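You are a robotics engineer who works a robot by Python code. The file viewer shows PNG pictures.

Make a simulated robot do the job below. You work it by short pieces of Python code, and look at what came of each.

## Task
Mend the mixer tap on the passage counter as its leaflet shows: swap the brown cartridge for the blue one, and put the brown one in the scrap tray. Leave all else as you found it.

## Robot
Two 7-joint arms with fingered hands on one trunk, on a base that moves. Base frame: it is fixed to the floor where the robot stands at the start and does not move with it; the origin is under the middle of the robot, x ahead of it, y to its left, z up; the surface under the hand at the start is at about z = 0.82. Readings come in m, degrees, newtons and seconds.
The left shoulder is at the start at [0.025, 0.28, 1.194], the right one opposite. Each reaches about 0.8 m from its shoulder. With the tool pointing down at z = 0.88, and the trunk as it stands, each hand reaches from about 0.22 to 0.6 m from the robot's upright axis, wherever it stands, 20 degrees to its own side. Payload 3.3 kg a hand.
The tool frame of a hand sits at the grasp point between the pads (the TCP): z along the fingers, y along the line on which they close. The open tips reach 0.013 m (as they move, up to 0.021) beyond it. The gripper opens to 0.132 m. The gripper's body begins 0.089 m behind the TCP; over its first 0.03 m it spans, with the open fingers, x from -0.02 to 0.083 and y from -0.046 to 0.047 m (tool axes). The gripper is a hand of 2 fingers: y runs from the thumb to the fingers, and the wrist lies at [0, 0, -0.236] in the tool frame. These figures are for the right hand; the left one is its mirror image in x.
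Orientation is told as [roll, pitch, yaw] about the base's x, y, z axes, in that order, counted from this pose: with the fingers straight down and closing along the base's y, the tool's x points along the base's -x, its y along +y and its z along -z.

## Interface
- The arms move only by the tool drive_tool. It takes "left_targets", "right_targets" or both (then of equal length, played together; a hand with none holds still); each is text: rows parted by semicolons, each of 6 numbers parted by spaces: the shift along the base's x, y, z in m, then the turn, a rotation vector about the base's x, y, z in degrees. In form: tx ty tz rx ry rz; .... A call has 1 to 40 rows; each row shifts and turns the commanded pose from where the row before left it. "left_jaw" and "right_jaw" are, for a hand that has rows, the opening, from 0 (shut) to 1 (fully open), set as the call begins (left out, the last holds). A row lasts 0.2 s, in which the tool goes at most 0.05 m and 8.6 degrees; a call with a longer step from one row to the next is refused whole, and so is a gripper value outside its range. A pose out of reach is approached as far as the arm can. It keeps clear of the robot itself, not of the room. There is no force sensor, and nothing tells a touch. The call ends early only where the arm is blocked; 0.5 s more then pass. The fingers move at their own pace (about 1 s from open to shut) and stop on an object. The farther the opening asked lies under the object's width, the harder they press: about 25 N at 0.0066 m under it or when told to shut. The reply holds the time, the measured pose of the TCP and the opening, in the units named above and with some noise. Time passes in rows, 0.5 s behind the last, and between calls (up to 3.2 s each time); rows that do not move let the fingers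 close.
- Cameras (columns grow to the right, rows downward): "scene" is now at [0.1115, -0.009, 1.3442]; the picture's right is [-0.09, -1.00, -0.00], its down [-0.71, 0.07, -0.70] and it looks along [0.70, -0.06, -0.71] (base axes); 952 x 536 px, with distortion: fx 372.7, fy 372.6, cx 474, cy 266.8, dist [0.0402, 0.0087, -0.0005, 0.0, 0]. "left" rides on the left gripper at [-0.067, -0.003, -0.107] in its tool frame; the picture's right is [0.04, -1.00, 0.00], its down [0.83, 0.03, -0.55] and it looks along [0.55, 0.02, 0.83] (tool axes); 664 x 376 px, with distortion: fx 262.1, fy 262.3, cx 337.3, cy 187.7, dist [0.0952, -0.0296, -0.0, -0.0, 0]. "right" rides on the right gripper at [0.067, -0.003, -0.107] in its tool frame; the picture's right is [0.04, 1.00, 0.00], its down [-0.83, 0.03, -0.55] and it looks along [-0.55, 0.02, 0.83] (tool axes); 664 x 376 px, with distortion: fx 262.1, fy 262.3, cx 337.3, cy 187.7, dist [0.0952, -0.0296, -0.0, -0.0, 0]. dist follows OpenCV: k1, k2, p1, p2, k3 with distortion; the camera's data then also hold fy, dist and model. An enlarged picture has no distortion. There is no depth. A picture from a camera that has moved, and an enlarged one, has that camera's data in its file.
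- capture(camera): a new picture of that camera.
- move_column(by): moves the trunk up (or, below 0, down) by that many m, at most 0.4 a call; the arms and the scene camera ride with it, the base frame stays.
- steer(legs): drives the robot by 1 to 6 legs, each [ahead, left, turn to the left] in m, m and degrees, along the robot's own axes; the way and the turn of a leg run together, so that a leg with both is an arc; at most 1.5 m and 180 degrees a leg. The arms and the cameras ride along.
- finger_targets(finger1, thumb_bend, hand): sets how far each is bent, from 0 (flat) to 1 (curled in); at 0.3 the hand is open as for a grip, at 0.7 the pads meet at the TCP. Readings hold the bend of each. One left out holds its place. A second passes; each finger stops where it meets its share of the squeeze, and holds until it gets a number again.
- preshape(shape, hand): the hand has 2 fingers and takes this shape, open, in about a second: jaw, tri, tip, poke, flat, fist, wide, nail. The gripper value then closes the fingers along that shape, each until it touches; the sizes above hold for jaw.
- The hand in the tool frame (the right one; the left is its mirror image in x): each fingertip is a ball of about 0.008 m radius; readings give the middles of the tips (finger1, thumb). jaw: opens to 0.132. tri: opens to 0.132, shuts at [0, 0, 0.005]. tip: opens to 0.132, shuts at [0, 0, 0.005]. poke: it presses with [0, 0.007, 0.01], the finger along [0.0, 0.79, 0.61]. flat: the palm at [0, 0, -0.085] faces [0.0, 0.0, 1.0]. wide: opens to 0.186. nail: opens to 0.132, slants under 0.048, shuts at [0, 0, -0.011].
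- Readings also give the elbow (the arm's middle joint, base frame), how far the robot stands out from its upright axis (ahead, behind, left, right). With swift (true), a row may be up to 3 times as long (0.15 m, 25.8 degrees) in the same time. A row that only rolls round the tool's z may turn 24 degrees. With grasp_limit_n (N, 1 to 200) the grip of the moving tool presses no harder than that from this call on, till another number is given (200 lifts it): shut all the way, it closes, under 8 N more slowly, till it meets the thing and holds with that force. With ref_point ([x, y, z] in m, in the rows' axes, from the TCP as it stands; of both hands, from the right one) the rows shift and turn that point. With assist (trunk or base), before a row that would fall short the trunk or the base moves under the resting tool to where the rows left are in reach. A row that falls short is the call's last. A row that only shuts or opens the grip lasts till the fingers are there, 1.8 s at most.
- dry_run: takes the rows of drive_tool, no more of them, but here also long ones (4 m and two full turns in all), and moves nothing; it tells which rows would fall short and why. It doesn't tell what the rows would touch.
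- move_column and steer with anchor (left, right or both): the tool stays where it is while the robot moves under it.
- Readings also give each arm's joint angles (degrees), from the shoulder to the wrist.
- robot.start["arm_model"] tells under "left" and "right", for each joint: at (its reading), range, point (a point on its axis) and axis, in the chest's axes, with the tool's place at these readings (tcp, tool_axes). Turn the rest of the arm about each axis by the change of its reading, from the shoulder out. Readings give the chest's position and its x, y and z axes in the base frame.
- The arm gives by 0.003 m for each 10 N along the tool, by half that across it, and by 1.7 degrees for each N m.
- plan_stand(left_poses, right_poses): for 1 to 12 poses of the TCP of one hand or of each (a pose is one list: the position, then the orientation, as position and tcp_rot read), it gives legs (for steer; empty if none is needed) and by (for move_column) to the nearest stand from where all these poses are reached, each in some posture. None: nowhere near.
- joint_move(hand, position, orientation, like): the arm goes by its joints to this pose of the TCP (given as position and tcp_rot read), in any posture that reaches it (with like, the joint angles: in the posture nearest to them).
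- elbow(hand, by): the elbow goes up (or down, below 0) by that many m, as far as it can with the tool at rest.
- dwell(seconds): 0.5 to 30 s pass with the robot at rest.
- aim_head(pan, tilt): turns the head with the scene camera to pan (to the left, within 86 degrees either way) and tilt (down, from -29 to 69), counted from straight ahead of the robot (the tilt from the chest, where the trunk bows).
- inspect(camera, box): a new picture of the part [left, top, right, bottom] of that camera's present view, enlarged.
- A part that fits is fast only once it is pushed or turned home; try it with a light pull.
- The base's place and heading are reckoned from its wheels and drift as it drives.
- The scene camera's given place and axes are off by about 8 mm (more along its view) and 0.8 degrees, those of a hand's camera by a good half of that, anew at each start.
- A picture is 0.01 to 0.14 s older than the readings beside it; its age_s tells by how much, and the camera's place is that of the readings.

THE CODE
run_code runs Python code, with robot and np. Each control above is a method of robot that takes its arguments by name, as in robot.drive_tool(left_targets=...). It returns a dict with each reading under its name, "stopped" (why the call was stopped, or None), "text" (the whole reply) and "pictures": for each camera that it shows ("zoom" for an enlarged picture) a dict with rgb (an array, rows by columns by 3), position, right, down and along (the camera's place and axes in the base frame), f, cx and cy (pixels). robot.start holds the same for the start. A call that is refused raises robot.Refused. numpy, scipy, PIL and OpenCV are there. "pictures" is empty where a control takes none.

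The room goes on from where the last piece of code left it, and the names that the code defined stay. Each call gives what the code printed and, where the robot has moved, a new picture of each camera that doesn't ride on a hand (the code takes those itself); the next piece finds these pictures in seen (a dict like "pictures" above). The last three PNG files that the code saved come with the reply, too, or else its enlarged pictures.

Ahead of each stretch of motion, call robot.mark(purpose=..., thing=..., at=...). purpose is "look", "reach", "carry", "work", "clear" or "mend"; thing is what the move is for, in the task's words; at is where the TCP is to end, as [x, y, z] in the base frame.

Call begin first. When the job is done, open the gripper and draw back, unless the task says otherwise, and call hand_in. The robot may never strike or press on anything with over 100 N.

Request:
begin()

```text
The code runs in /workdir/runs/start0.
time: 0.0
left_position: [0.3882, 0.1313, 1.1403]
left_tcp_rot: [0.1, 0.0, -0.1]
left_width: 0.132
left_shape: jaw
left_bend: [0.3, 0.3]
left_fingertips: [[0.0007, 0.0743, 0.0052], [0.0003, -0.0751, 0.0057]]
left_joint angles: [142.1, 4.1, -114.9, 78.9, -83.8, 52.8, -113.9]
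left_elbow: [0.2205, 0.2744, 1.4139]
right_position: [0.4025, -0.2622, 1.1346]
right_tcp_rot: [0.0, 0.1, 0.0]
right_width: 0.132
right_shape: jaw
right_bend: [0.3, 0.3]
right_fingertips: [[0.0003, 0.0742, 0.0052], [-0.0003, -0.0743, 0.0051]]
right_joint angles: [145.3, 19.9, -126.9, 85.1, -83.8, 50.0, 51.0]
right_elbow: [0.2033, -0.3586, 1.4104]
trunk travel left (down, up): [-0.475, 0.286]
robot x, y, heading: [0.0006, 0.0033, 0.0]
stands out: [0.479, 0.28, 0.344, 0.434]
chest position: [0.0099, -0.001, 1.1925]
chest axes: [[0.9996, 0.0, -0.0296], [0.0, 1.0, 0.0006], [0.0296, -0.0006, 0.9996]]
head pan, tilt: [-5.3, 45.0]
at 0 s; pictures: scene
```

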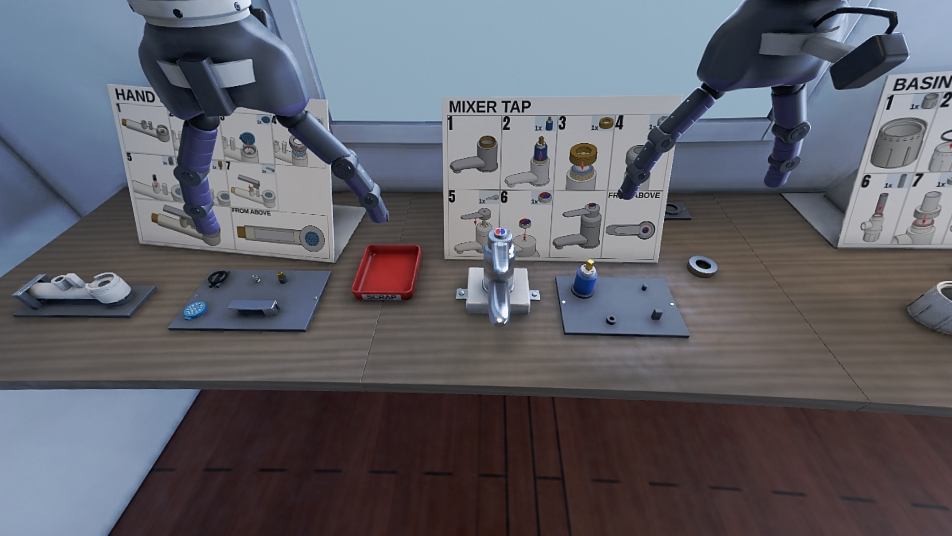

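```python
from PIL import Image
import cv2
def save(p,name,scale=1):
    im=Image.fromarray(p['rgb'] if isinstance(p,dict) else p)
    if scale!=1: im=im.resize((int(im.width*scale),int(im.height*scale)),Image.LANCZOS)
    im.save(name)
r=robot.inspect(camera='scene',box=[435,90,685,270]); save(r['pictures']['zoom'],'a.png'); print(r['text'])
r=robot.inspect(camera='scene',box=[440,215,580,335]); save(r['pictures']['zoom'],'b.png')
r=robot.inspect(camera='scene',box=[545,240,730,345]); save(r['pictures']['zoom'],'c.png')
print({k:(v if k!='rgb' else v.shape) for k,v in r['pictures']['zoom'].items()})
print(robot.start.keys())
print(robot.start['arm_model'])
```

```text
3.01 times; it has an f, cx and cy of its own
{'position': array([ 0.1115, -0.009 ,  1.3442]), 'right': array([-9.210e-02, -9.958e-01, -3.000e-04]), 'down': array([-0.7068,  0.0655, -0.7044]), 'along': array([ 0.7014, -0.0647, -0.7098]), 'f': 1908.9, 'cx': -348.2, 'cy': 137.0, 'age_s': 0.142, 'rgb': (537, 952, 3)}
dict_keys(['stopped', 'text', 'time', 'left_position', 'left_tcp_rot', 'left_width', 'left_shape', 'left_bend', 'left_fingertips', 'left_joint angles', 'left_elbow', 'right_position', 'right_tcp_rot', 'right_width', 'right_shape', 'right_bend', 'right_fingertips', 'right_joint angles', 'right_elbow', 'trunk travel left (down, up)', 'robot x, y, heading', 'stands out', 'chest position', 'chest axes', 'head pan, tilt', 'pictures', 'arm_model'])
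{'left': {'at': [142.07, 4.09, -114.94, 78.85, -83.77, 52.81, -113.93], 'range': [[-66.0, 170.0], [-23.0, 147.0], [-147.0, 147.0], [2.0, 144.0], [-84.0, 84.0], [-115.0, 115.0], [-172.0, 172.0]], 'point': [[0.0156, 0.2149, 0.0007], [0.0156, 0.281, 0.0007], [0.0689, 0.2872, 0.0696], [0.2038, 0.2763, 0.2246], [0.3146, 0.1102, 0.2378], [0.3675, 0.1331, 0.1967], [0.3692, 0.1331, 0.1417]], 'axis': [[0.0, -1.0, 0.0006], [-0.791, 0.0004, 0.6118], [-0.6102, -0.0718, -0.789], [0.6989, 0.4202, -0.5788], [-0.5266, -0.2454, -0.814], [-0.4054, 0.9141, -0.0133], [-0.0322, 0.0003, 0.9995]], 'slides': [False, False, False, False, False, False, False], 'tcp': [0.3751, 0.133, -0.0395], 'tool_axes': [[-0.9995, 0.0, -0.0322], [0.0, 1.0, -0.0003], [0.0322, -0.0003, -0.9995]]}, 'right': {'at': [145.33, 19.91, -126.92, 85.07, -83.76, 50.04, 51.0], 'range': [[-66.0, 170.0], [-23.0, 147.0], [-147.0, 147.0], [2.0, 144.0], [-84.0, 84.0], [-115.0, 115.0], [-172.0, 172.0]], 'point': [[0.0155, -0.2134, 0.001], [0.0155, -0.2795, 0.001], [0.062, -0.3092, 0.0688], [0.1888, -0.3572, 0.2236], [0.3394, -0.2262, 0.2361], [0.383, -0.2604, 0.1921], [0.3847, -0.2605, 0.1371]], 'axis': [[0.0, -1.0, 0.0006], [0.8246, -0.0004, -0.5658], [0.5319, -0.3401, 0.7755], [-0.5435, 0.5651, 0.6207], [0.4742, -0.4035, 0.7825], [0.6295, 0.7768, 0.0191], [0.032, -0.0013, -0.9995]], 'slides': [False, False, False, False, False, False, False], 'tcp': [0.3905, -0.2607, -0.0442], 'tool_axes': [[-0.9995, 0.0005, -0.032], [0.0006, 1.0, -0.0013], [0.032, -0.0013, -0.9995]]}}
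at 0 s; pictures: a.png, b.png, c.png
```

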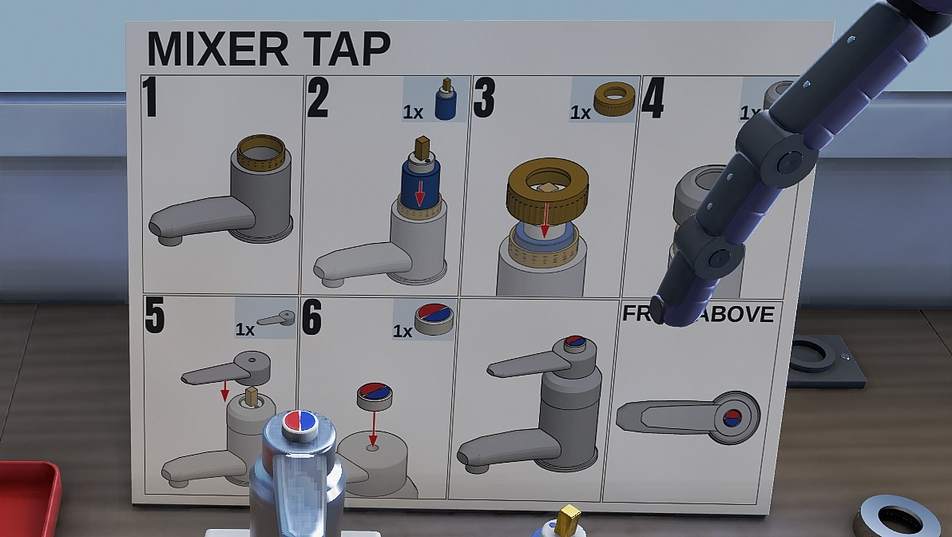

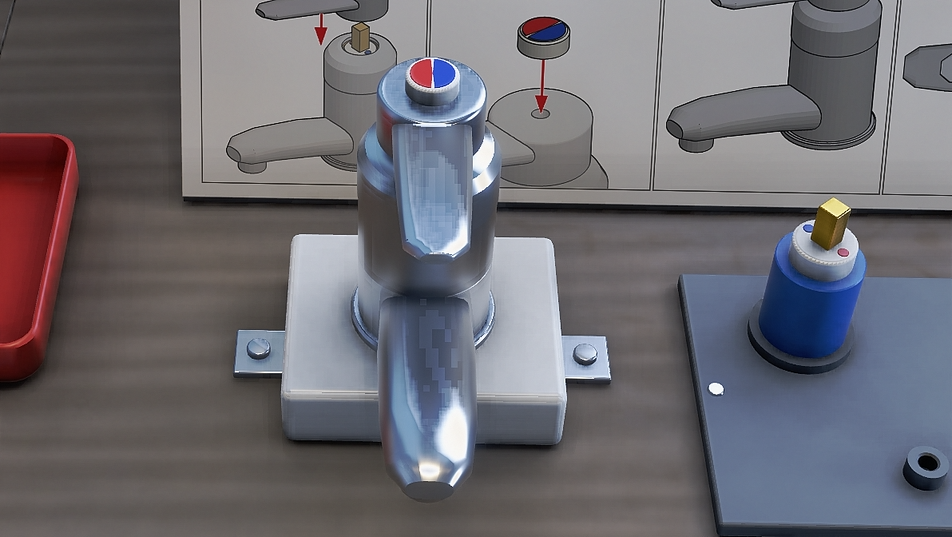

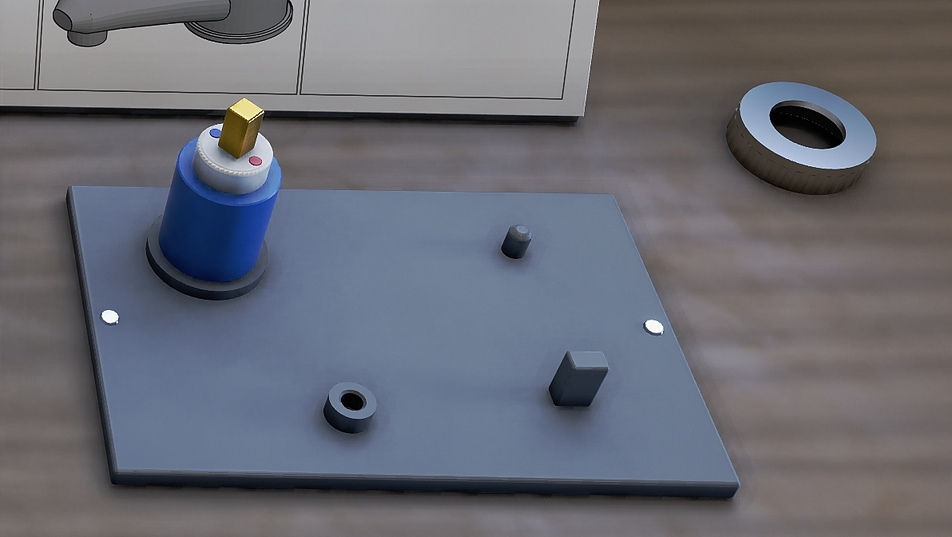

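```python
r=robot.inspect(camera='scene',box=[440,110,565,190]); save(r['pictures']['zoom'],'a.png')
r=robot.inspect(camera='scene',box=[550,110,680,190]); save(r['pictures']['zoom'],'b.png')
r=robot.inspect(camera='scene',box=[545,185,675,265]); save(r['pictures']['zoom'],'c.png')
```

```text
at 0 s; pictures: a.png, b.png, c.png
```

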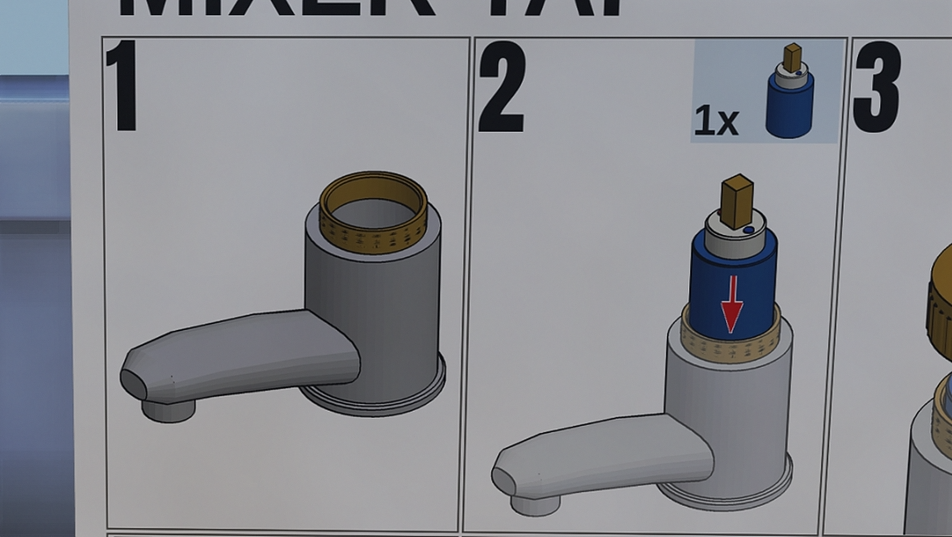

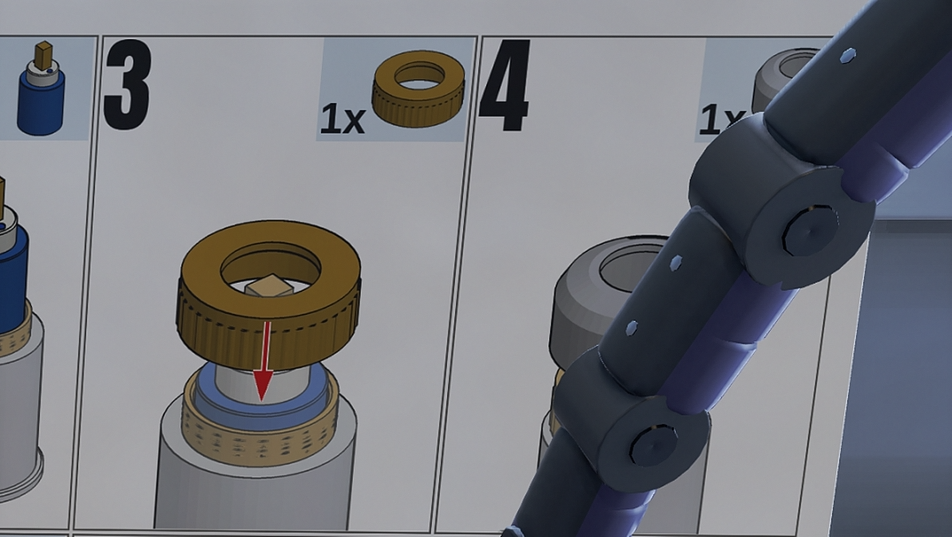

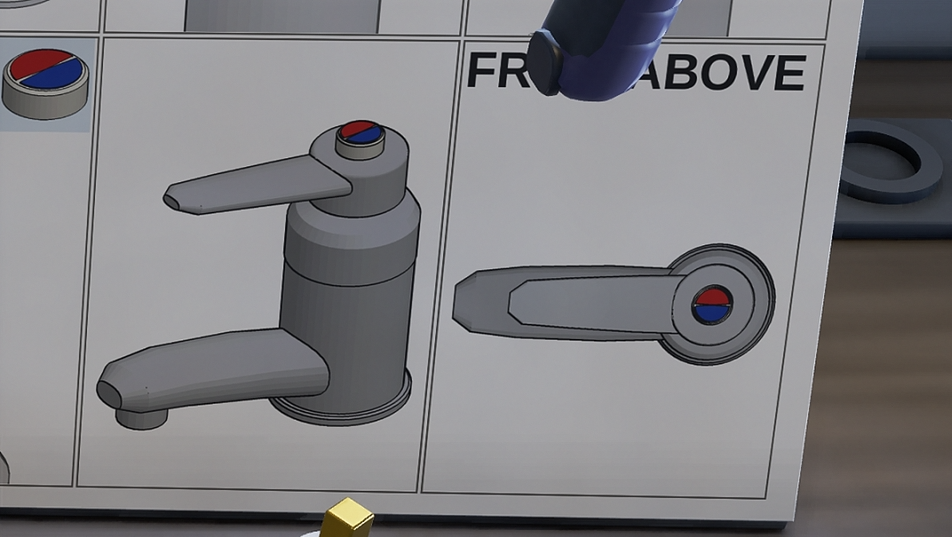

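```python
r=robot.inspect(camera='scene',box=[440,185,565,265]); save(r['pictures']['zoom'],'a.png')
r=robot.capture(camera='right'); R0=r['pictures']['right']; save(R0,'b.png',1.5); print({k:v for k,v in R0.items() if k!='rgb'})
r=robot.capture(camera='left'); L0=r['pictures']['left']; save(L0,'c.png',1.5); print({k:v for k,v in L0.items() if k!='rgb'})
```

```text
{'position': array([ 0.3363, -0.2643,  1.2416]), 'right': array([-3.970e-02,  9.992e-01, -7.000e-04]), 'down': array([0.8335, 0.0335, 0.5516]), 'along': array([ 0.5511,  0.0213, -0.8342]), 'f': 262.1, 'cx': 337.3, 'cy': 187.7, 'fy': 262.3, 'dist': array([ 0.0952, -0.0296, -0.    , -0.    ,  0.    ]), 'model': 'radial', 'age_s': 0.123}
{'position': array([0.4553, 0.1295, 1.2473]), 'right': array([-0.042 , -0.9992, -0.001 ]), 'down': array([-0.8323,  0.0344,  0.5533]), 'along': array([-0.5528,  0.0241, -0.8329]), 'f': 262.1, 'cx': 337.3, 'cy': 187.7, 'fy': 262.3, 'dist': array([ 0.0952, -0.0296, -0.    , -0.    ,  0.    ]), 'model': 'radial', 'age_s': 0.134}
at 0 s; pictures: a.png, b.png, c.png
```

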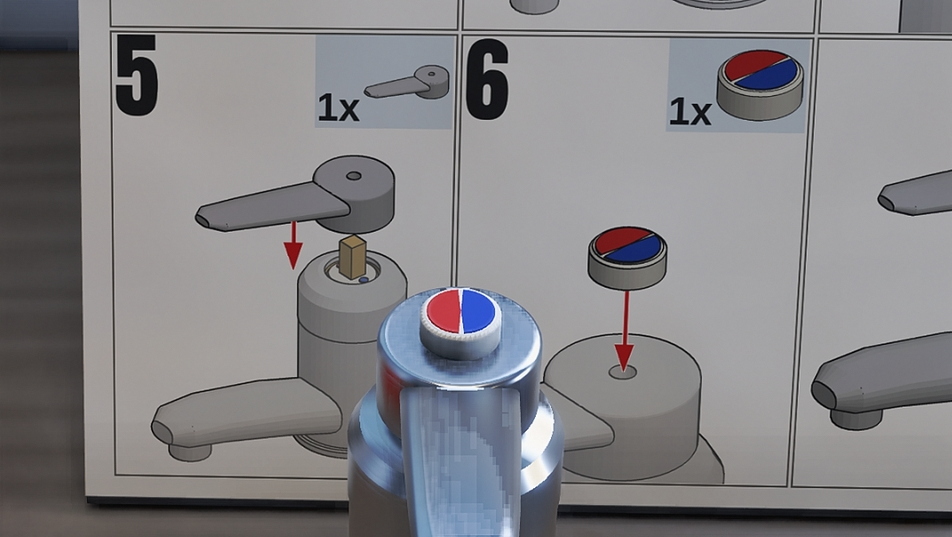

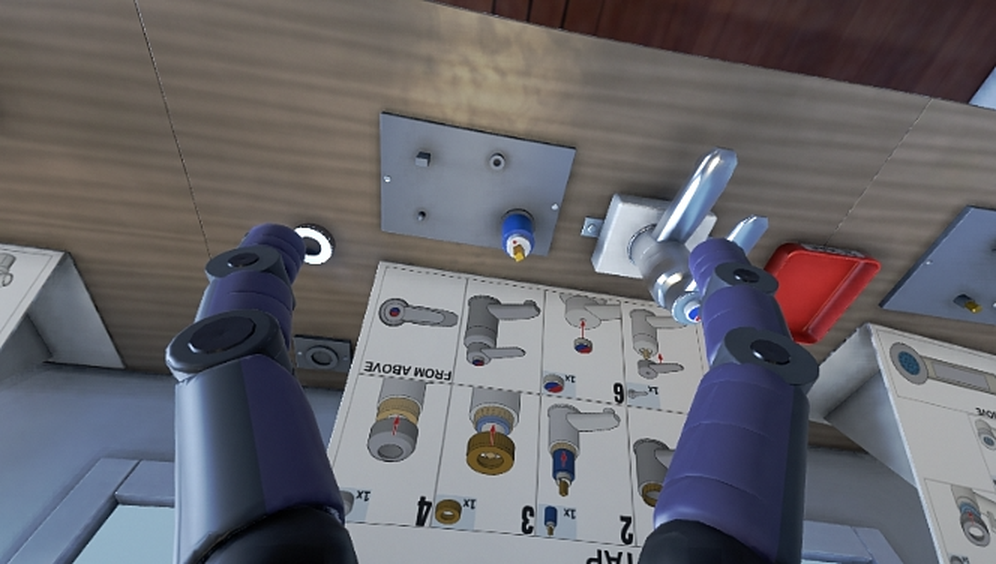

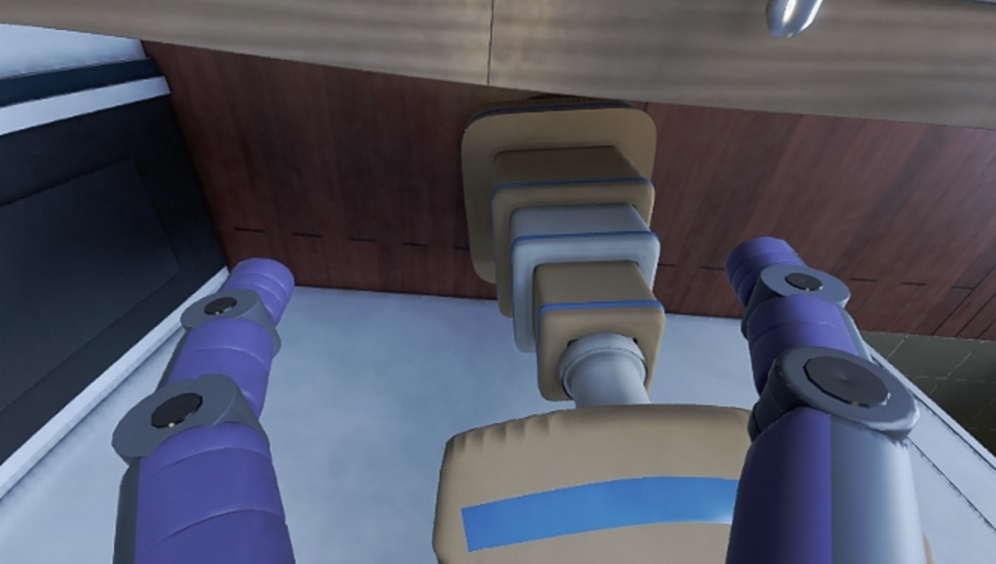

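```python
r=robot.inspect(camera='right',box=[215,235,375,360]); Z=r['pictures']['zoom']; save(Z['rgb'][::-1,::-1].copy(),'a.png',1.4)
r=robot.inspect(camera='right',box=[245,65,395,185]); Zb=r['pictures']['zoom']; save(Zb,'b.png',1.4);print({k:v for k,v in Zb.items() if k!='rgb'})
r=robot.inspect(camera='right',box=[380,90,530,225]); Zt=r['pictures']['zoom']; save(Zt,'c.png',1.4);print({k:v for k,v in Zt.items() if k!='rgb'})
```

```text
{'position': array([ 0.3363, -0.2643,  1.2416]), 'right': array([-3.970e-02,  9.992e-01, -7.000e-04]), 'down': array([0.8335, 0.0335, 0.5516]), 'along': array([ 0.5511,  0.0213, -0.8342]), 'f': 839.0, 'cx': 386.0, 'cy': 385.1, 'age_s': 0.123}
{'position': array([ 0.3363, -0.2643,  1.2416]), 'right': array([-3.970e-02,  9.992e-01, -7.000e-04]), 'down': array([0.8335, 0.0335, 0.5516]), 'along': array([ 0.5511,  0.0213, -0.8342]), 'f': 740.4, 'cx': 10.8, 'cy': 271.9, 'age_s': 0.123}
at 0 s; pictures: a.png, b.png, c.png
```

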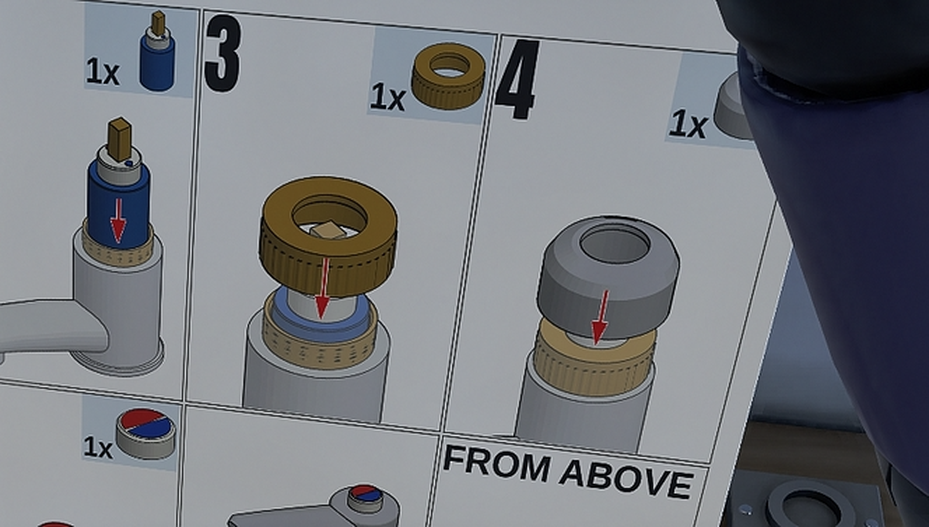

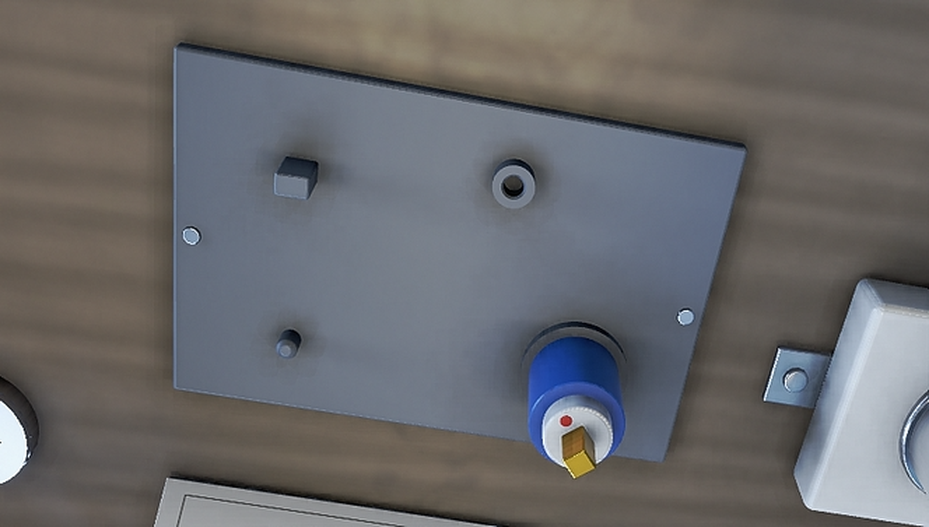

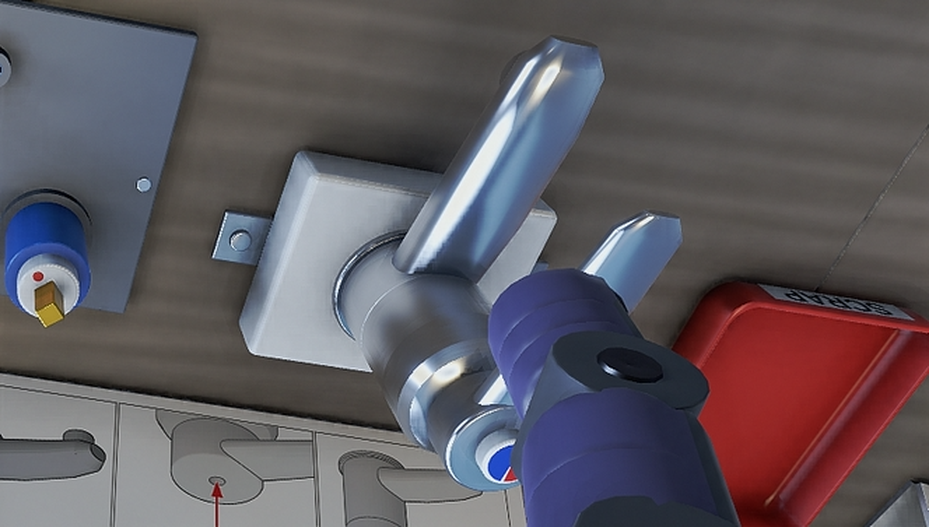

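```python
def ray(p,u,v):
    if 'dist' in p and p['dist'] is not None:
        K=np.array([[p['f'],0,p['cx']],[0,p.get('fy',p['f']),p['cy']],[0,0,1.]])
        x,y=cv2.undistortPoints(np.array([[[u,v]]],float),K,np.array(p['dist'],float))[0,0]
    else:
        x=(u-p['cx'])/p['f']; y=(v-p['cy'])/p['f']
    d=np.array(p['along'])+x*np.array(p['right'])+y*np.array(p['down'])
    return np.array(p['position'],float),d/np.linalg.norm(d)
def onz(p,u,v,z):
    o,d=ray(p,u,v); return o+d*(z-o[2])/d[2]
def proj(p,X):
    X=np.array(X,float)-p['position']
    x=X@p['right']/(X@p['along']); y=X@p['down']/(X@p['along'])
    if 'dist' in p:
        k=p['dist']; r2=x*x+y*y; s=1+k[0]*r2+k[1]*r2*r2
        x,y=x*s+2*k[2]*x*y+k[3]*(r2+2*x*x),y*s+k[2]*(r2+2*y*y)+2*k[3]*x*y
    return np.array([p['cx']+p['f']*x,p['cy']+p.get('fy',p['f'])*y])
def tri(rays):
    A=np.zeros((3,3));b=np.zeros(3)
    for o,d in rays:
        M=np.eye(3)-np.outer(d,d);A+=M;b+=M@o
    X=np.linalg.solve(A,b)
    return X,[round(float(np.linalg.norm(np.cross(X-o,d))),4) for o,d in rays]
np.set_printoptions(precision=4,suppress=True,linewidth=150)
Sb=robot.inspect(camera='scene',box=[545,240,730,345])['pictures']['zoom']
St=robot.inspect(camera='scene',box=[440,215,580,335])['pictures']['zoom']
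s=1.4
for name,a,b in [('screwL',(110,317),(685,317)),('screwR',(654,327),(191,236)),('ring top',(351,399),(513,186)),('sq top',(586,359),(293,186)),('peg top',(521,232),(286,350)),('stem top',(246,107),(581,463)),('red dot',(255,160),(566,421)),('corner nl',(110,471),(746,148)),('corner nr',(739,483),(175,47)),('corner fr',(613,194),(174,388))]:
    print(name,*tri([ray(Sb,*a),ray(Zb,b[0]/s,b[1]/s)]))
for name,a,b in [('br screw',(585,353),(240,241)),('cap',(433,73),(508,463)),('lever tip',(436,256),(657,215)),('spout tip',(429,487),(573,42))]:
    print(name,*tri([ray(St,*a),ray(Zt,b[0]/s,b[1]/s)]))
r=robot.inspect(camera='scene',box=[470,220,530,275]); S1=r['pictures']['zoom']; save(S1,'a.png')
r=robot.inspect(camera='scene',box=[560,252,615,305]); S2=r['pictures']['zoom']; save(S2,'b.png')
r=robot.inspect(camera='scene',box=[335,230,475,315]); S3=r['pictures']['zoom']; save(S3,'c.png')
```

```text
screwL [ 0.5054 -0.2034  0.8405] [0.0034, 0.0034]
screwR [ 0.4765 -0.3761  0.8531] [0.0023, 0.0023]
ring top [ 0.4564 -0.267   0.8524] [0.0033, 0.0033]
sq top [ 0.4533 -0.3367  0.8697] [0.0027, 0.0027]
peg top [ 0.5153 -0.3458  0.8589] [0.003, 0.003]
stem top [ 0.5277 -0.2417  0.9135] [0.0045, 0.0045]
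red dot [ 0.5216 -0.2467  0.8955] [0.004, 0.004]
corner nl [ 0.4453 -0.1884  0.838 ] [0.0039, 0.0039]
corner nr [ 0.4157 -0.3739  0.8529] [0.0017, 0.0017]
corner fr [ 0.5344 -0.3891  0.8535] [0.0029, 0.0029]
br screw [ 0.5319 -0.1578  0.8355] [0.0035, 0.0035]
cap [ 0.5449 -0.0913  0.9729] [0.0045, 0.0045]
lever tip [ 0.453  -0.0794  0.9785] [0.0048, 0.0048]
spout tip [ 0.4261 -0.0771  0.9003] [0.0038, 0.0038]
at 0 s; pictures: a.png, b.png, c.png
```

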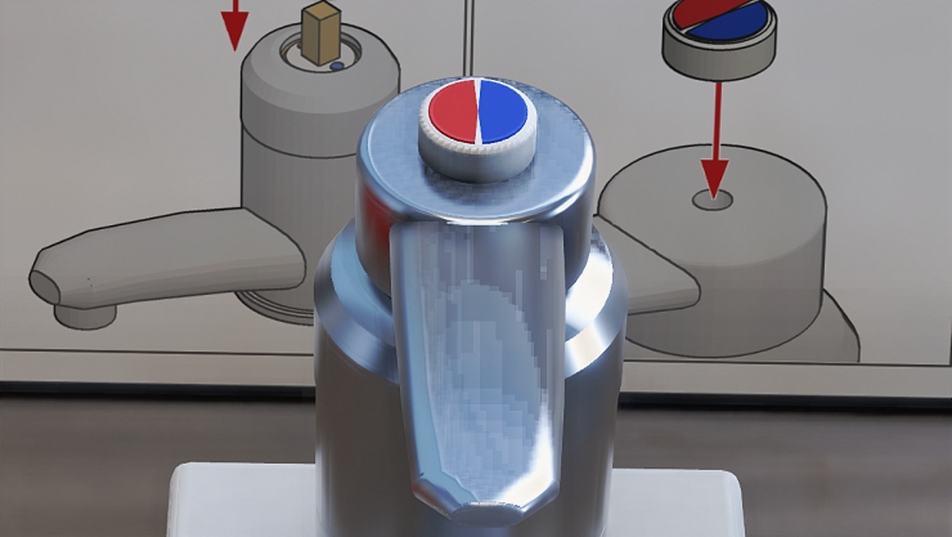

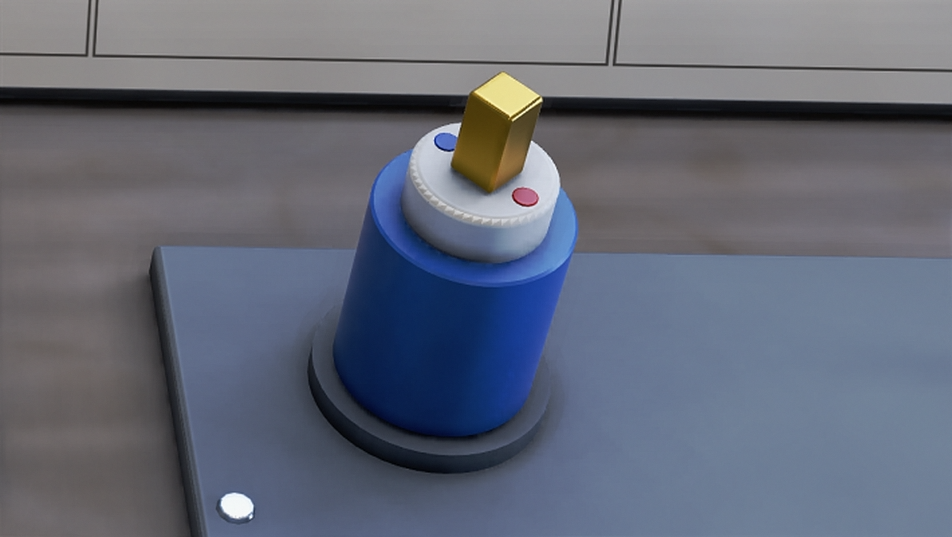

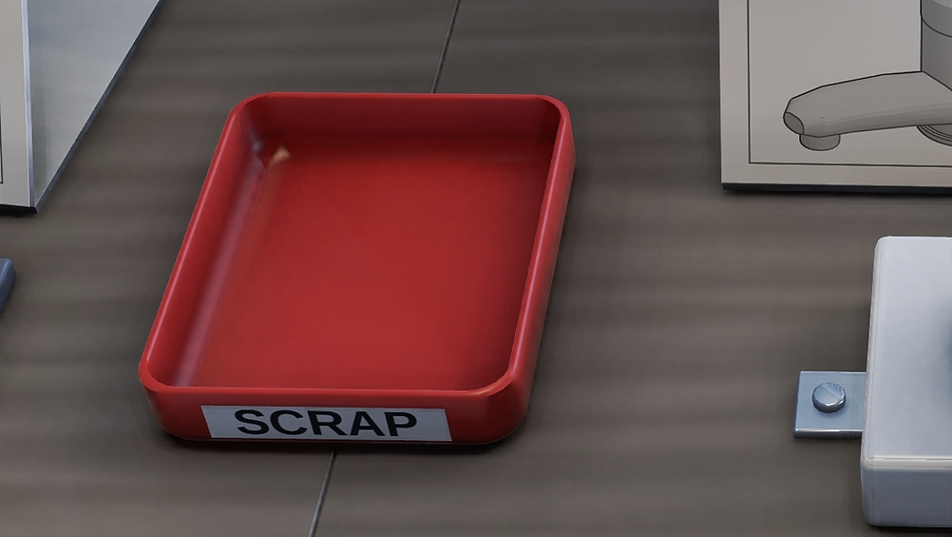

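```python
from PIL import ImageDraw
from scipy.spatial.transform import Rotation as Rot
R_HOME=np.diag([-1.,1.,-1.])
def Rtool(rpy): return Rot.from_euler('xyz',rpy,degrees=True).as_matrix()@R_HOME
st=robot.start
def mark(p,pts,name,scale=1,col=(0,255,0)):
    im=Image.fromarray(p['rgb']).resize((int(p['rgb'].shape[1]*scale),int(p['rgb'].shape[0]*scale)),Image.LANCZOS); d=ImageDraw.Draw(im)
    for q in pts:
        u,v=(np.array(q[:2])+0.5)*scale-0.5; r=q[2]*scale if len(q)>2 else 3
        d.ellipse([u-r,v-r,u+r,v+r],outline=col); d.point([u,v],fill=col)
    im.save(name)
Rr=Rtool(st['right_tcp_rot']); pr=np.array(st['right_position'])
tips=[pr+Rr@np.array(t) for t in st['right_fingertips']]
def ballpts(p,tips): return [(*proj(p,t),0.008*p['f']/np.linalg.norm(t-p['position'])) for t in tips]
Sf=robot.inspect(camera='scene',box=[605,80,825,215])['pictures']['zoom']; mark(Sf,ballpts(Sf,tips),'a.png',1.3)
Rf1=robot.inspect(camera='right',box=[100,135,230,270])['pictures']['zoom']; mark(Rf1,ballpts(Rf1,tips),'b.png',2)
Rf2=robot.inspect(camera='right',box=[435,140,565,275])['pictures']['zoom']; mark(Rf2,ballpts(Rf2,tips),'c.png',2)
print(Rf1['rgb'].shape, Sf['rgb'].shape)
print(robot.dry_run(right_targets='0.143 0.17 -0.09 0 0 -7; 0 0 -0.08 0 0 0; 0 0 0.08 0 0 0; -0.09 -0.18 -0.1 0 0 0; 0 0 -0.08 0 0 0; 0 -0.07 0 0 0 0; 0.06 -0.01 0 0 0 0; 0.02 0.1 0 0 0 0')['text'])
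print(robot.dry_run(right_targets='0.143 0.17 -0.09 0 0 -7; 0 0 -0.11 0 0 0; 0 0 0 0 0 120; 0 0 0 0 0 -120; 0 0 0 0 0 -120; 0 0 0 0 0 120; 0 0 0.08 0 0 0; 0.02 0.17 0 0 0 0; 0 0 -0.12 0 0 0')['text'])
```

```text
(377, 664, 3) (537, 952, 3)
right hand would fall short: row 1, 2, 3, 4 (row 1: joint 3 at its end (1 is at the shoulder); short by 0.082 m and 2.0 degrees; another posture of the arm reaches the last pose; with assist the robot looks for a place from which the rows are in reach)
right fingertips at the last pose, as now bent (base frame): [[0.544, -0.178, 0.861], [0.526, -0.325, 0.861]]
right hand would fall short: row 1, 2, 3, 4, 5, 6, 7, 8, 9 (row 1: joint 3 at its end (1 is at the shoulder); short by 0.082 m and 2.0 degrees; no clear posture reaches the last pose from here; it does with the base 0.141 m ahead and 0.141 to the left; with assist the robot looks for a place from which the rows are in reach)
right fingertips at the last pose, as now bent (base frame): [[0.574, 0.152, 0.891], [0.556, 0.005, 0.891]]
at 0 s; pictures: scene, a.png, b.png, c.png
```

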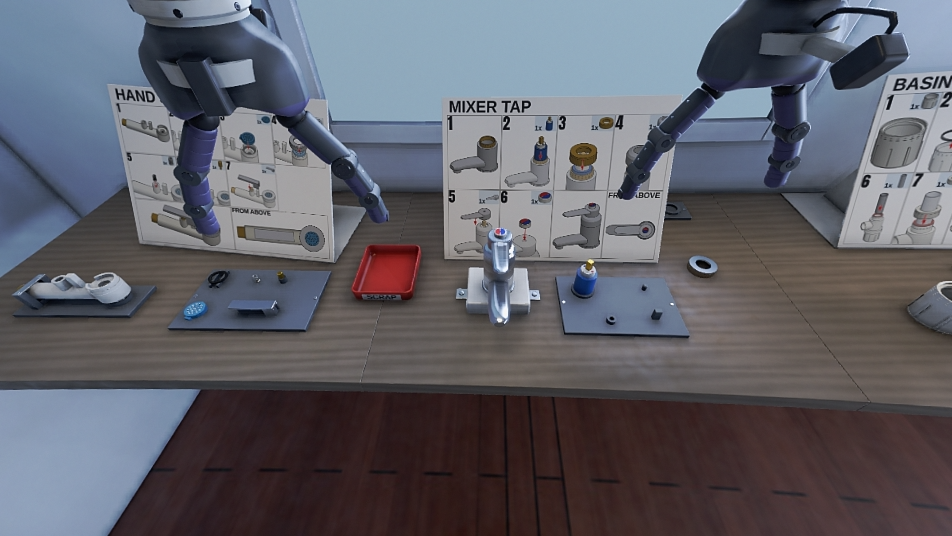

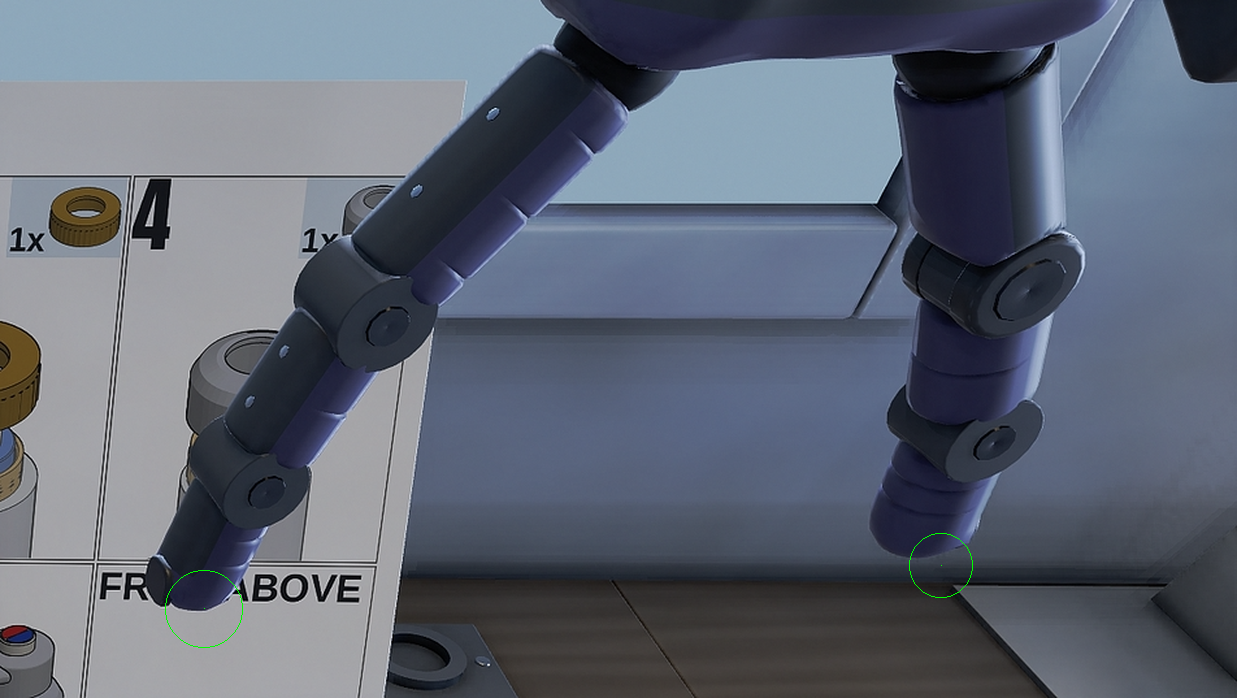

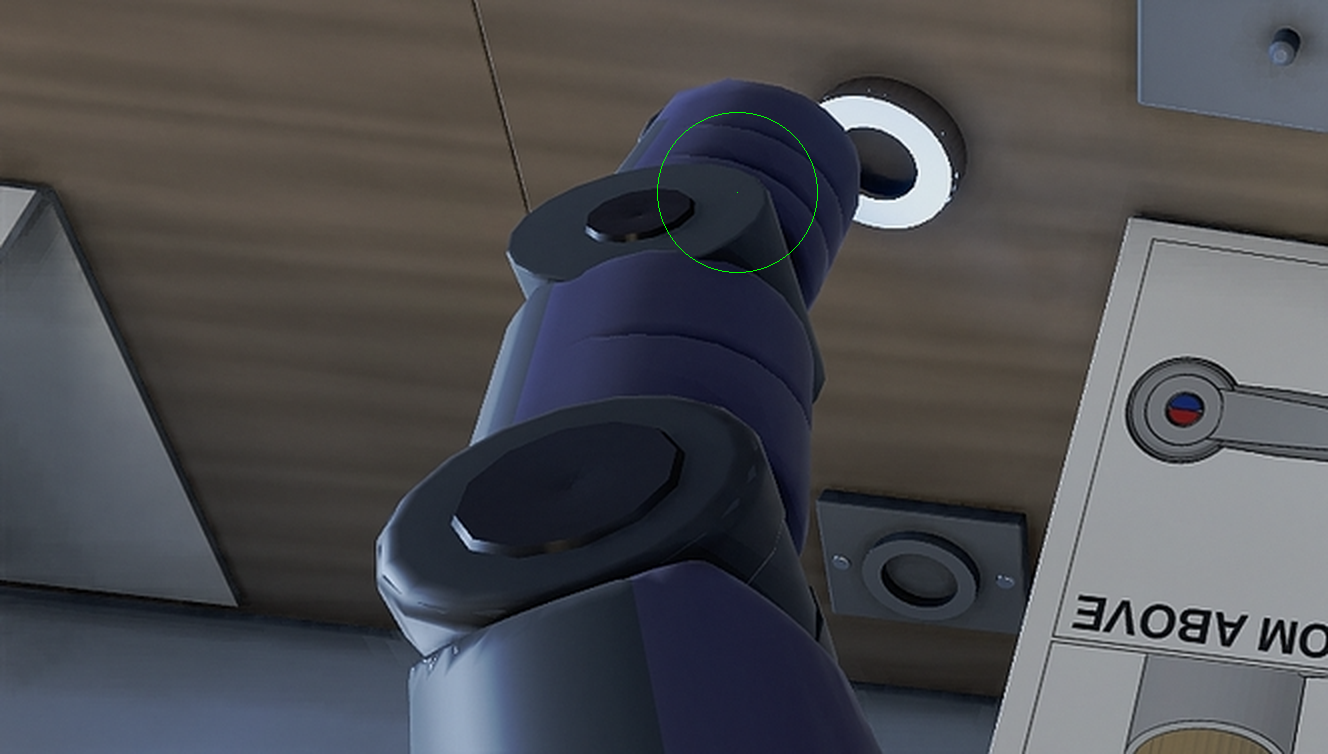

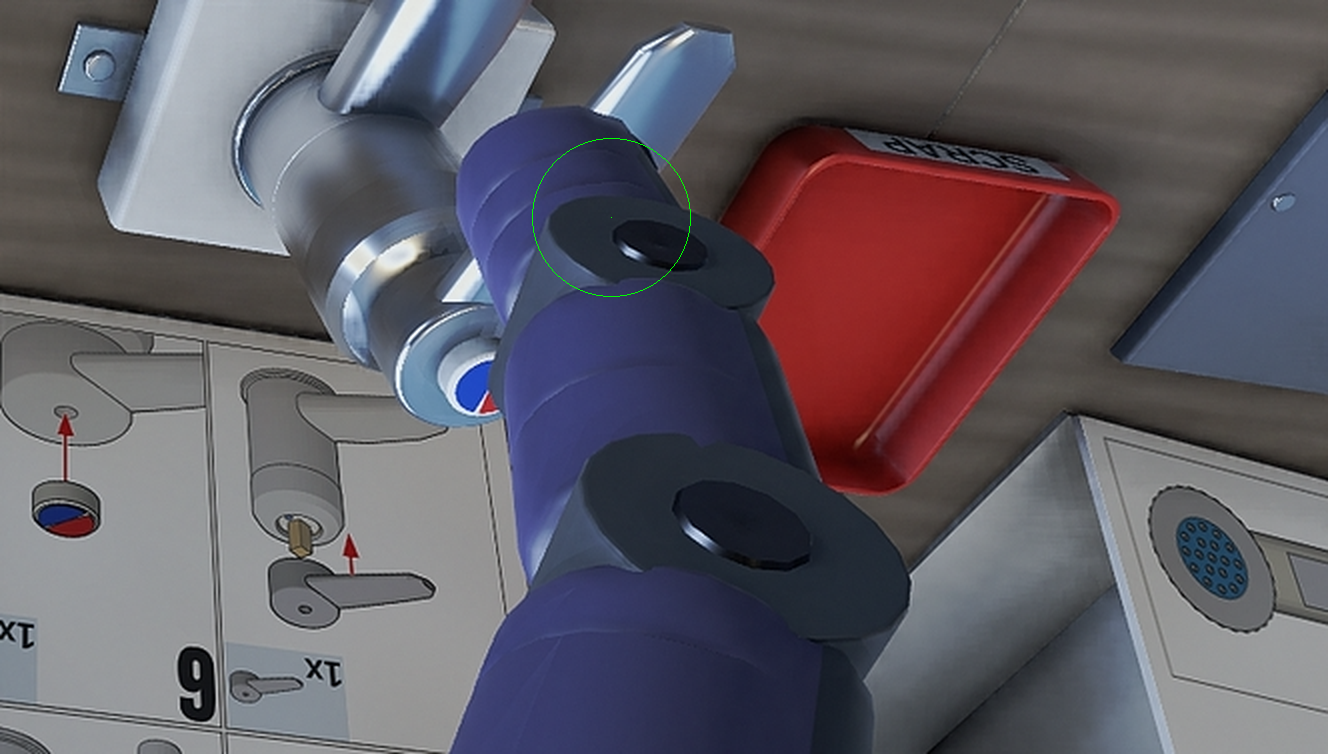

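```python
S0=robot.start['pictures']['scene']
for uv in [(100,386),(480,395),(900,406)]: print('edge',onz(S0,*uv,0.825))
r=robot.inspect(camera='scene',box=[380,340,600,460]); E=r['pictures']['zoom']; save(E,'a.png')
for uv in [(445,258),(658,262)]: print('leaflet foot',onz(S0,*uv,0.825))
for uv in [(352,292),(413,293),(421,245),(366,244)]: print('tray',onz(S0,*uv,0.84))
for uv in [(444,97),(682,96)]:
    for z in (1.0,1.03,1.06): print('leaflet top',onz(S0,*uv,z))
P=[[0.548,-0.091,1.04,0,0,-7],[0.548,-0.091,0.90,0,0,-7],[0.548,-0.091,0.92,0,0,100],[0.548,-0.091,0.92,0,0,-110],[0.46,-0.27,0.85,0,0,-7],[0.46,-0.345,0.86,0,0,-7],[0.535,-0.245,0.88,0,0,-7],[0.535,-0.245,0.98,0,0,-7]]
print(robot.plan_stand(right_poses=P)['text'])
print(robot.plan_stand(right_poses=P+[[0.56,0.08,0.88,0,0,-7],[0.56,0.08,1.0,0,0,-7]])['text'])
print(robot.plan_stand(right_poses=P,left_poses=[[0.548,-0.091,1.04,0,0,-7],[0.548,-0.091,0.93,0,0,-7],[0.56,0.08,0.88,0,0,-7]])['text'])
```

```text
edge [0.4336 0.5008 0.825 ]
edge [ 0.3614 -0.0408  0.825 ]
edge [ 0.3035 -0.611   0.825 ]
leaflet foot [ 0.6547 -0.0006  0.825 ]
leaflet foot [ 0.6042 -0.418   0.825 ]
tray [0.5668 0.1669 0.84  ]
tray [0.5543 0.0592 0.84  ]
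tray [0.6815 0.046  0.84  ]
tray [0.6945 0.1565 0.84  ]
leaflet top [ 1.0145 -0.022   1.    ]
leaflet top [ 0.9358 -0.0209  1.03  ]
leaflet top [ 0.8571 -0.0198  1.06  ]
leaflet top [ 0.9561 -0.5654  1.    ]
leaflet top [ 0.8825 -0.5169  1.03  ]
leaflet top [ 0.8089 -0.4684  1.06  ]
legs: [[0.15, 0.0, 0.0]]
by: -0.1
legs: [[0.15, 0.225, 0.0]]
by: 0.0
legs: [[0.225, 0.0, 0.0], [0.0, 0.0, -15.0]]
by: -0.1
at 0 s; pictures: scene, a.png
```

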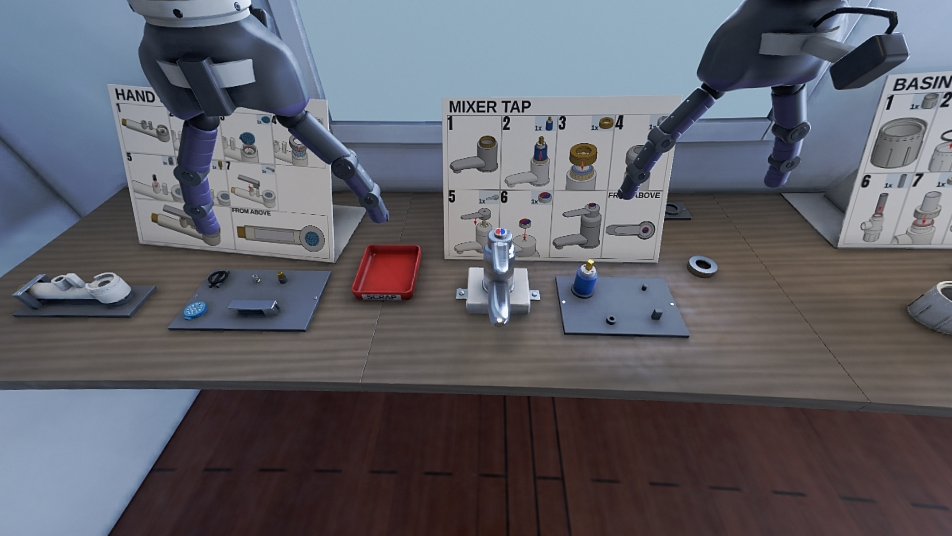

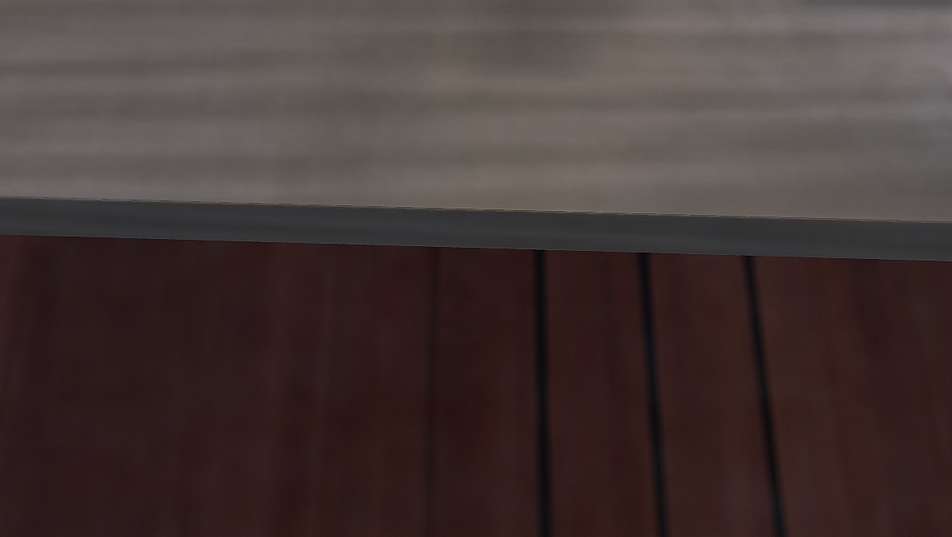

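```python
from scipy.optimize import least_squares
AM=robot.start['arm_model']
def fk(q,hand='right'):
    m=AM[hand]; T=np.eye(4); el=None
    for i in range(7):
        a=np.array(m['axis'][i]); a=a/np.linalg.norm(a); p=np.array(m['point'][i])
        Ri=Rot.from_rotvec(a*np.radians(q[i]-m['at'][i])).as_matrix(); Ti=np.eye(4); Ti[:3,:3]=Ri; Ti[:3,3]=p-Ri@p
        if i==3: el=T[:3,:3]@p+T[:3,3]
        T=T@Ti
    return T[:3,:3]@np.array(m['tcp'])+T[:3,3], T[:3,:3]@np.array(m['tool_axes']).T, el
Cp=np.array(st['chest position']); CA=np.array(st['chest axes']).T
p,R_,el=fk(st['right_joint angles']); print(Cp+CA@p, CA@R_, Cp+CA@el)
rg=np.array(AM['right']['range'])
def ik(pos,yaw,base,q0=None):
    q0=np.array(AM['right']['at']) if q0 is None else q0
    pt=CA.T@(np.array(pos)-np.array(base)-Cp); Rt=CA.T@Rtool([0,0,yaw])
    mid=rg.mean(1); half=(rg[:,1]-rg[:,0])/2
    def f(q):
        p,R_,_=fk(q); return np.r_[(p-pt)*1000,Rot.from_matrix(R_@Rt.T).as_rotvec()*300,(((q-mid)/half)**4)[:6]*0.5]
    s=least_squares(f,np.clip(q0,rg[:,0]+1,rg[:,1]-1),bounds=(rg[:,0],rg[:,1]))
    return s.x,np.linalg.norm(s.fun[:6]),Cp+CA@fk(s.x)[2]
for base in [(0.15,0.15,0),(0.15,0.15,0.1),(0.15,0.2,0.05),(0.15,0.2,0.15),(0.12,0.2,0.1)]:
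    print(base)
    for pos in [(0.548,-0.091,1.04),(0.548,-0.091,0.92),(0.46,-0.345,0.85),(0.535,-0.245,0.88),(0.60,0.10,0.87),(0.60,0.10,0.98)]:
        q,e,el=ik(pos,-7,base); print('  ',pos,np.round(q),round(e,2),el)
# column size from the left camera
for uv,z in [((537,265),0.75),((641,261),0.75),((463,125),0.2),((655,112),0.2)]:
    print(onz(L0,uv[0]/1.5,uv[1]/1.5,z))
```

```text
[ 0.3988 -0.2618  1.1364] [[-1.      0.0004  0.002 ]
 [ 0.0004  1.     -0.0017]
 [-0.002  -0.0017 -1.    ]] [ 0.2054 -0.3583  1.4101]
(0.15, 0.15, 0)
   (0.548, -0.091, 1.04) [ 136.   24. -126.  100.  -68.   37.   77.] 0.0 [ 0.2326 -0.3767  1.3758]
   (0.548, -0.091, 0.92) [ 117.   27. -122.  103.  -66.   17.   80.] 0.0 [ 0.2763 -0.3923  1.2939]
   (0.46, -0.345, 0.85) [ 108.   75. -120.  103.  -75.    1.   34.] 0.0 [ 0.1259 -0.5549  1.2079]
   (0.535, -0.245, 0.88) [ 112.   51. -124.   99.  -70.   10.   53.] 0.0 [ 0.2188 -0.4931  1.2479]
   (0.6, 0.1, 0.87) [ 102.  -13. -123.   55.  -66.   28.   78.] 0.0 [ 0.3017 -0.1906  1.2278]
   (0.6, 0.1, 0.98) [ 120.  -14. -127.   60.  -64.   45.   82.] 0.0 [ 0.2782 -0.1891  1.3084]
(0.15, 0.15, 0.1)
   (0.548, -0.091, 1.04) [ 120.   27. -123.  103.  -66.   20.   80.] 0.0 [ 0.2701 -0.3912  1.309 ]
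   (0.548, -0.091, 0.92) [  98.   27. -118.   96.  -64.    3.   75.] 0.0 [ 0.2954 -0.3918  1.2109]
   (0.46, -0.345, 0.85) [  74.   71. -101.   91.  -63.   -6.   27.] 0.0 [ 0.1415 -0.5457  1.1504]
   (0.535, -0.245, 0.88) [  89.   50. -113.   89.  -65.   -1.   46.] 0.0 [ 0.2301 -0.4885  1.1718]
   (0.6, 0.1, 0.87) [  85.  -19. -127.   36.  -63.   23.   69.] 0.01 [ 0.2896 -0.1648  1.1437]
   (0.6, 0.1, 0.98) [ 104.  -13. -123.   56.  -66.   29.   79.] 0.0 [ 0.3008 -0.1915  1.2359]
(0.15, 0.2, 0.05)
   (0.548, -0.091, 1.04) [ 130.   33. -127.  103.  -69.   28.   72.] 0.0 [ 0.2372 -0.4194  1.3394]
   (0.548, -0.091, 0.92) [ 108.   36. -121.  101.  -66.    9.   70.] 0.0 [ 0.2704 -0.4299  1.2502]
   (0.46, -0.345, 0.85) [  88.   76. -108.   88.  -69.    0.   19.] 0.0 [ 0.1236 -0.5558  1.1788]
   (0.535, -0.245, 0.88) [ 100.   56. -119.   89.  -69.    5.   39.] 0.0 [ 0.2075 -0.5091  1.2065]
   (0.6, 0.1, 0.87) [  95.   -3. -119.   61.  -65.   17.   74.] 0.0 [ 0.315  -0.2385  1.1951]
   (0.6, 0.1, 0.98) [ 113.   -3. -123.   71.  -65.   31.   81.] 0.0 [ 0.3007 -0.2436  1.2849]
(0.15, 0.2, 0.15)
   (0.548, -0.091, 1.04) [ 112.   35. -123.  102.  -67.   12.   71.] 0.0 [ 0.2663 -0.4295  1.2662]
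   (0.548, -0.091, 0.92) [  88.   35. -114.   89.  -64.   -3.   62.] 0.0 [ 0.2788 -0.4243  1.1658]
   (0.46, -0.345, 0.85) [ 59.  67. -91.  72. -57.  -2.  12.] 0.0 [ 0.1438 -0.5372  1.1174]
   (0.535, -0.245, 0.88) [  76.   52. -105.   75.  -62.   -2.   30.] 0.0 [ 0.2164 -0.4937  1.1323]
   (0.6, 0.1, 0.87) [  76.  -11. -116.   33.  -64.   10.   57.] 0.0 [ 0.2933 -0.2012  1.1058]
   (0.6, 0.1, 0.98) [  96.   -3. -119.   62.  -65.   18.   75.] 0.0 [ 0.315  -0.2398  1.2039]
(0.12, 0.2, 0.1)
   (0.548, -0.091, 1.04) [ 119.   31. -126.   94.  -68.   22.   67.] 0.0 [ 0.2655 -0.4086  1.3003]
   (0.548, -0.091, 0.92) [  97.   31. -118.   86.  -65.    7.   62.] 0.0 [ 0.2869 -0.4113  1.206 ]
   (0.46, -0.345, 0.85) [  76.   66. -102.   73.  -62.    2.   15.] 0.0 [ 0.1617 -0.5355  1.1479]
   (0.535, -0.245, 0.88) [  88.   49. -112.   72.  -65.    5.   32.] 0.0 [ 0.2349 -0.4833  1.1678]
   (0.6, 0.1, 0.87) [  85.  -15. -132.   32.  -60.   29.   64.] 0.01 [ 0.2975 -0.1862  1.1412]
   (0.6, 0.1, 0.98) [ 103.   -8. -125.   52.  -66.   31.   70.] 0.0 [ 0.3083 -0.2165  1.2318]
[0.1526 0.0969 0.75  ]
[ 0.1529 -0.0536  0.75  ]
[0.2338 0.2474 0.2   ]
[ 0.24   -0.2236  0.2   ]
at 0 s; pictures: none, as the robot has not moved
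```

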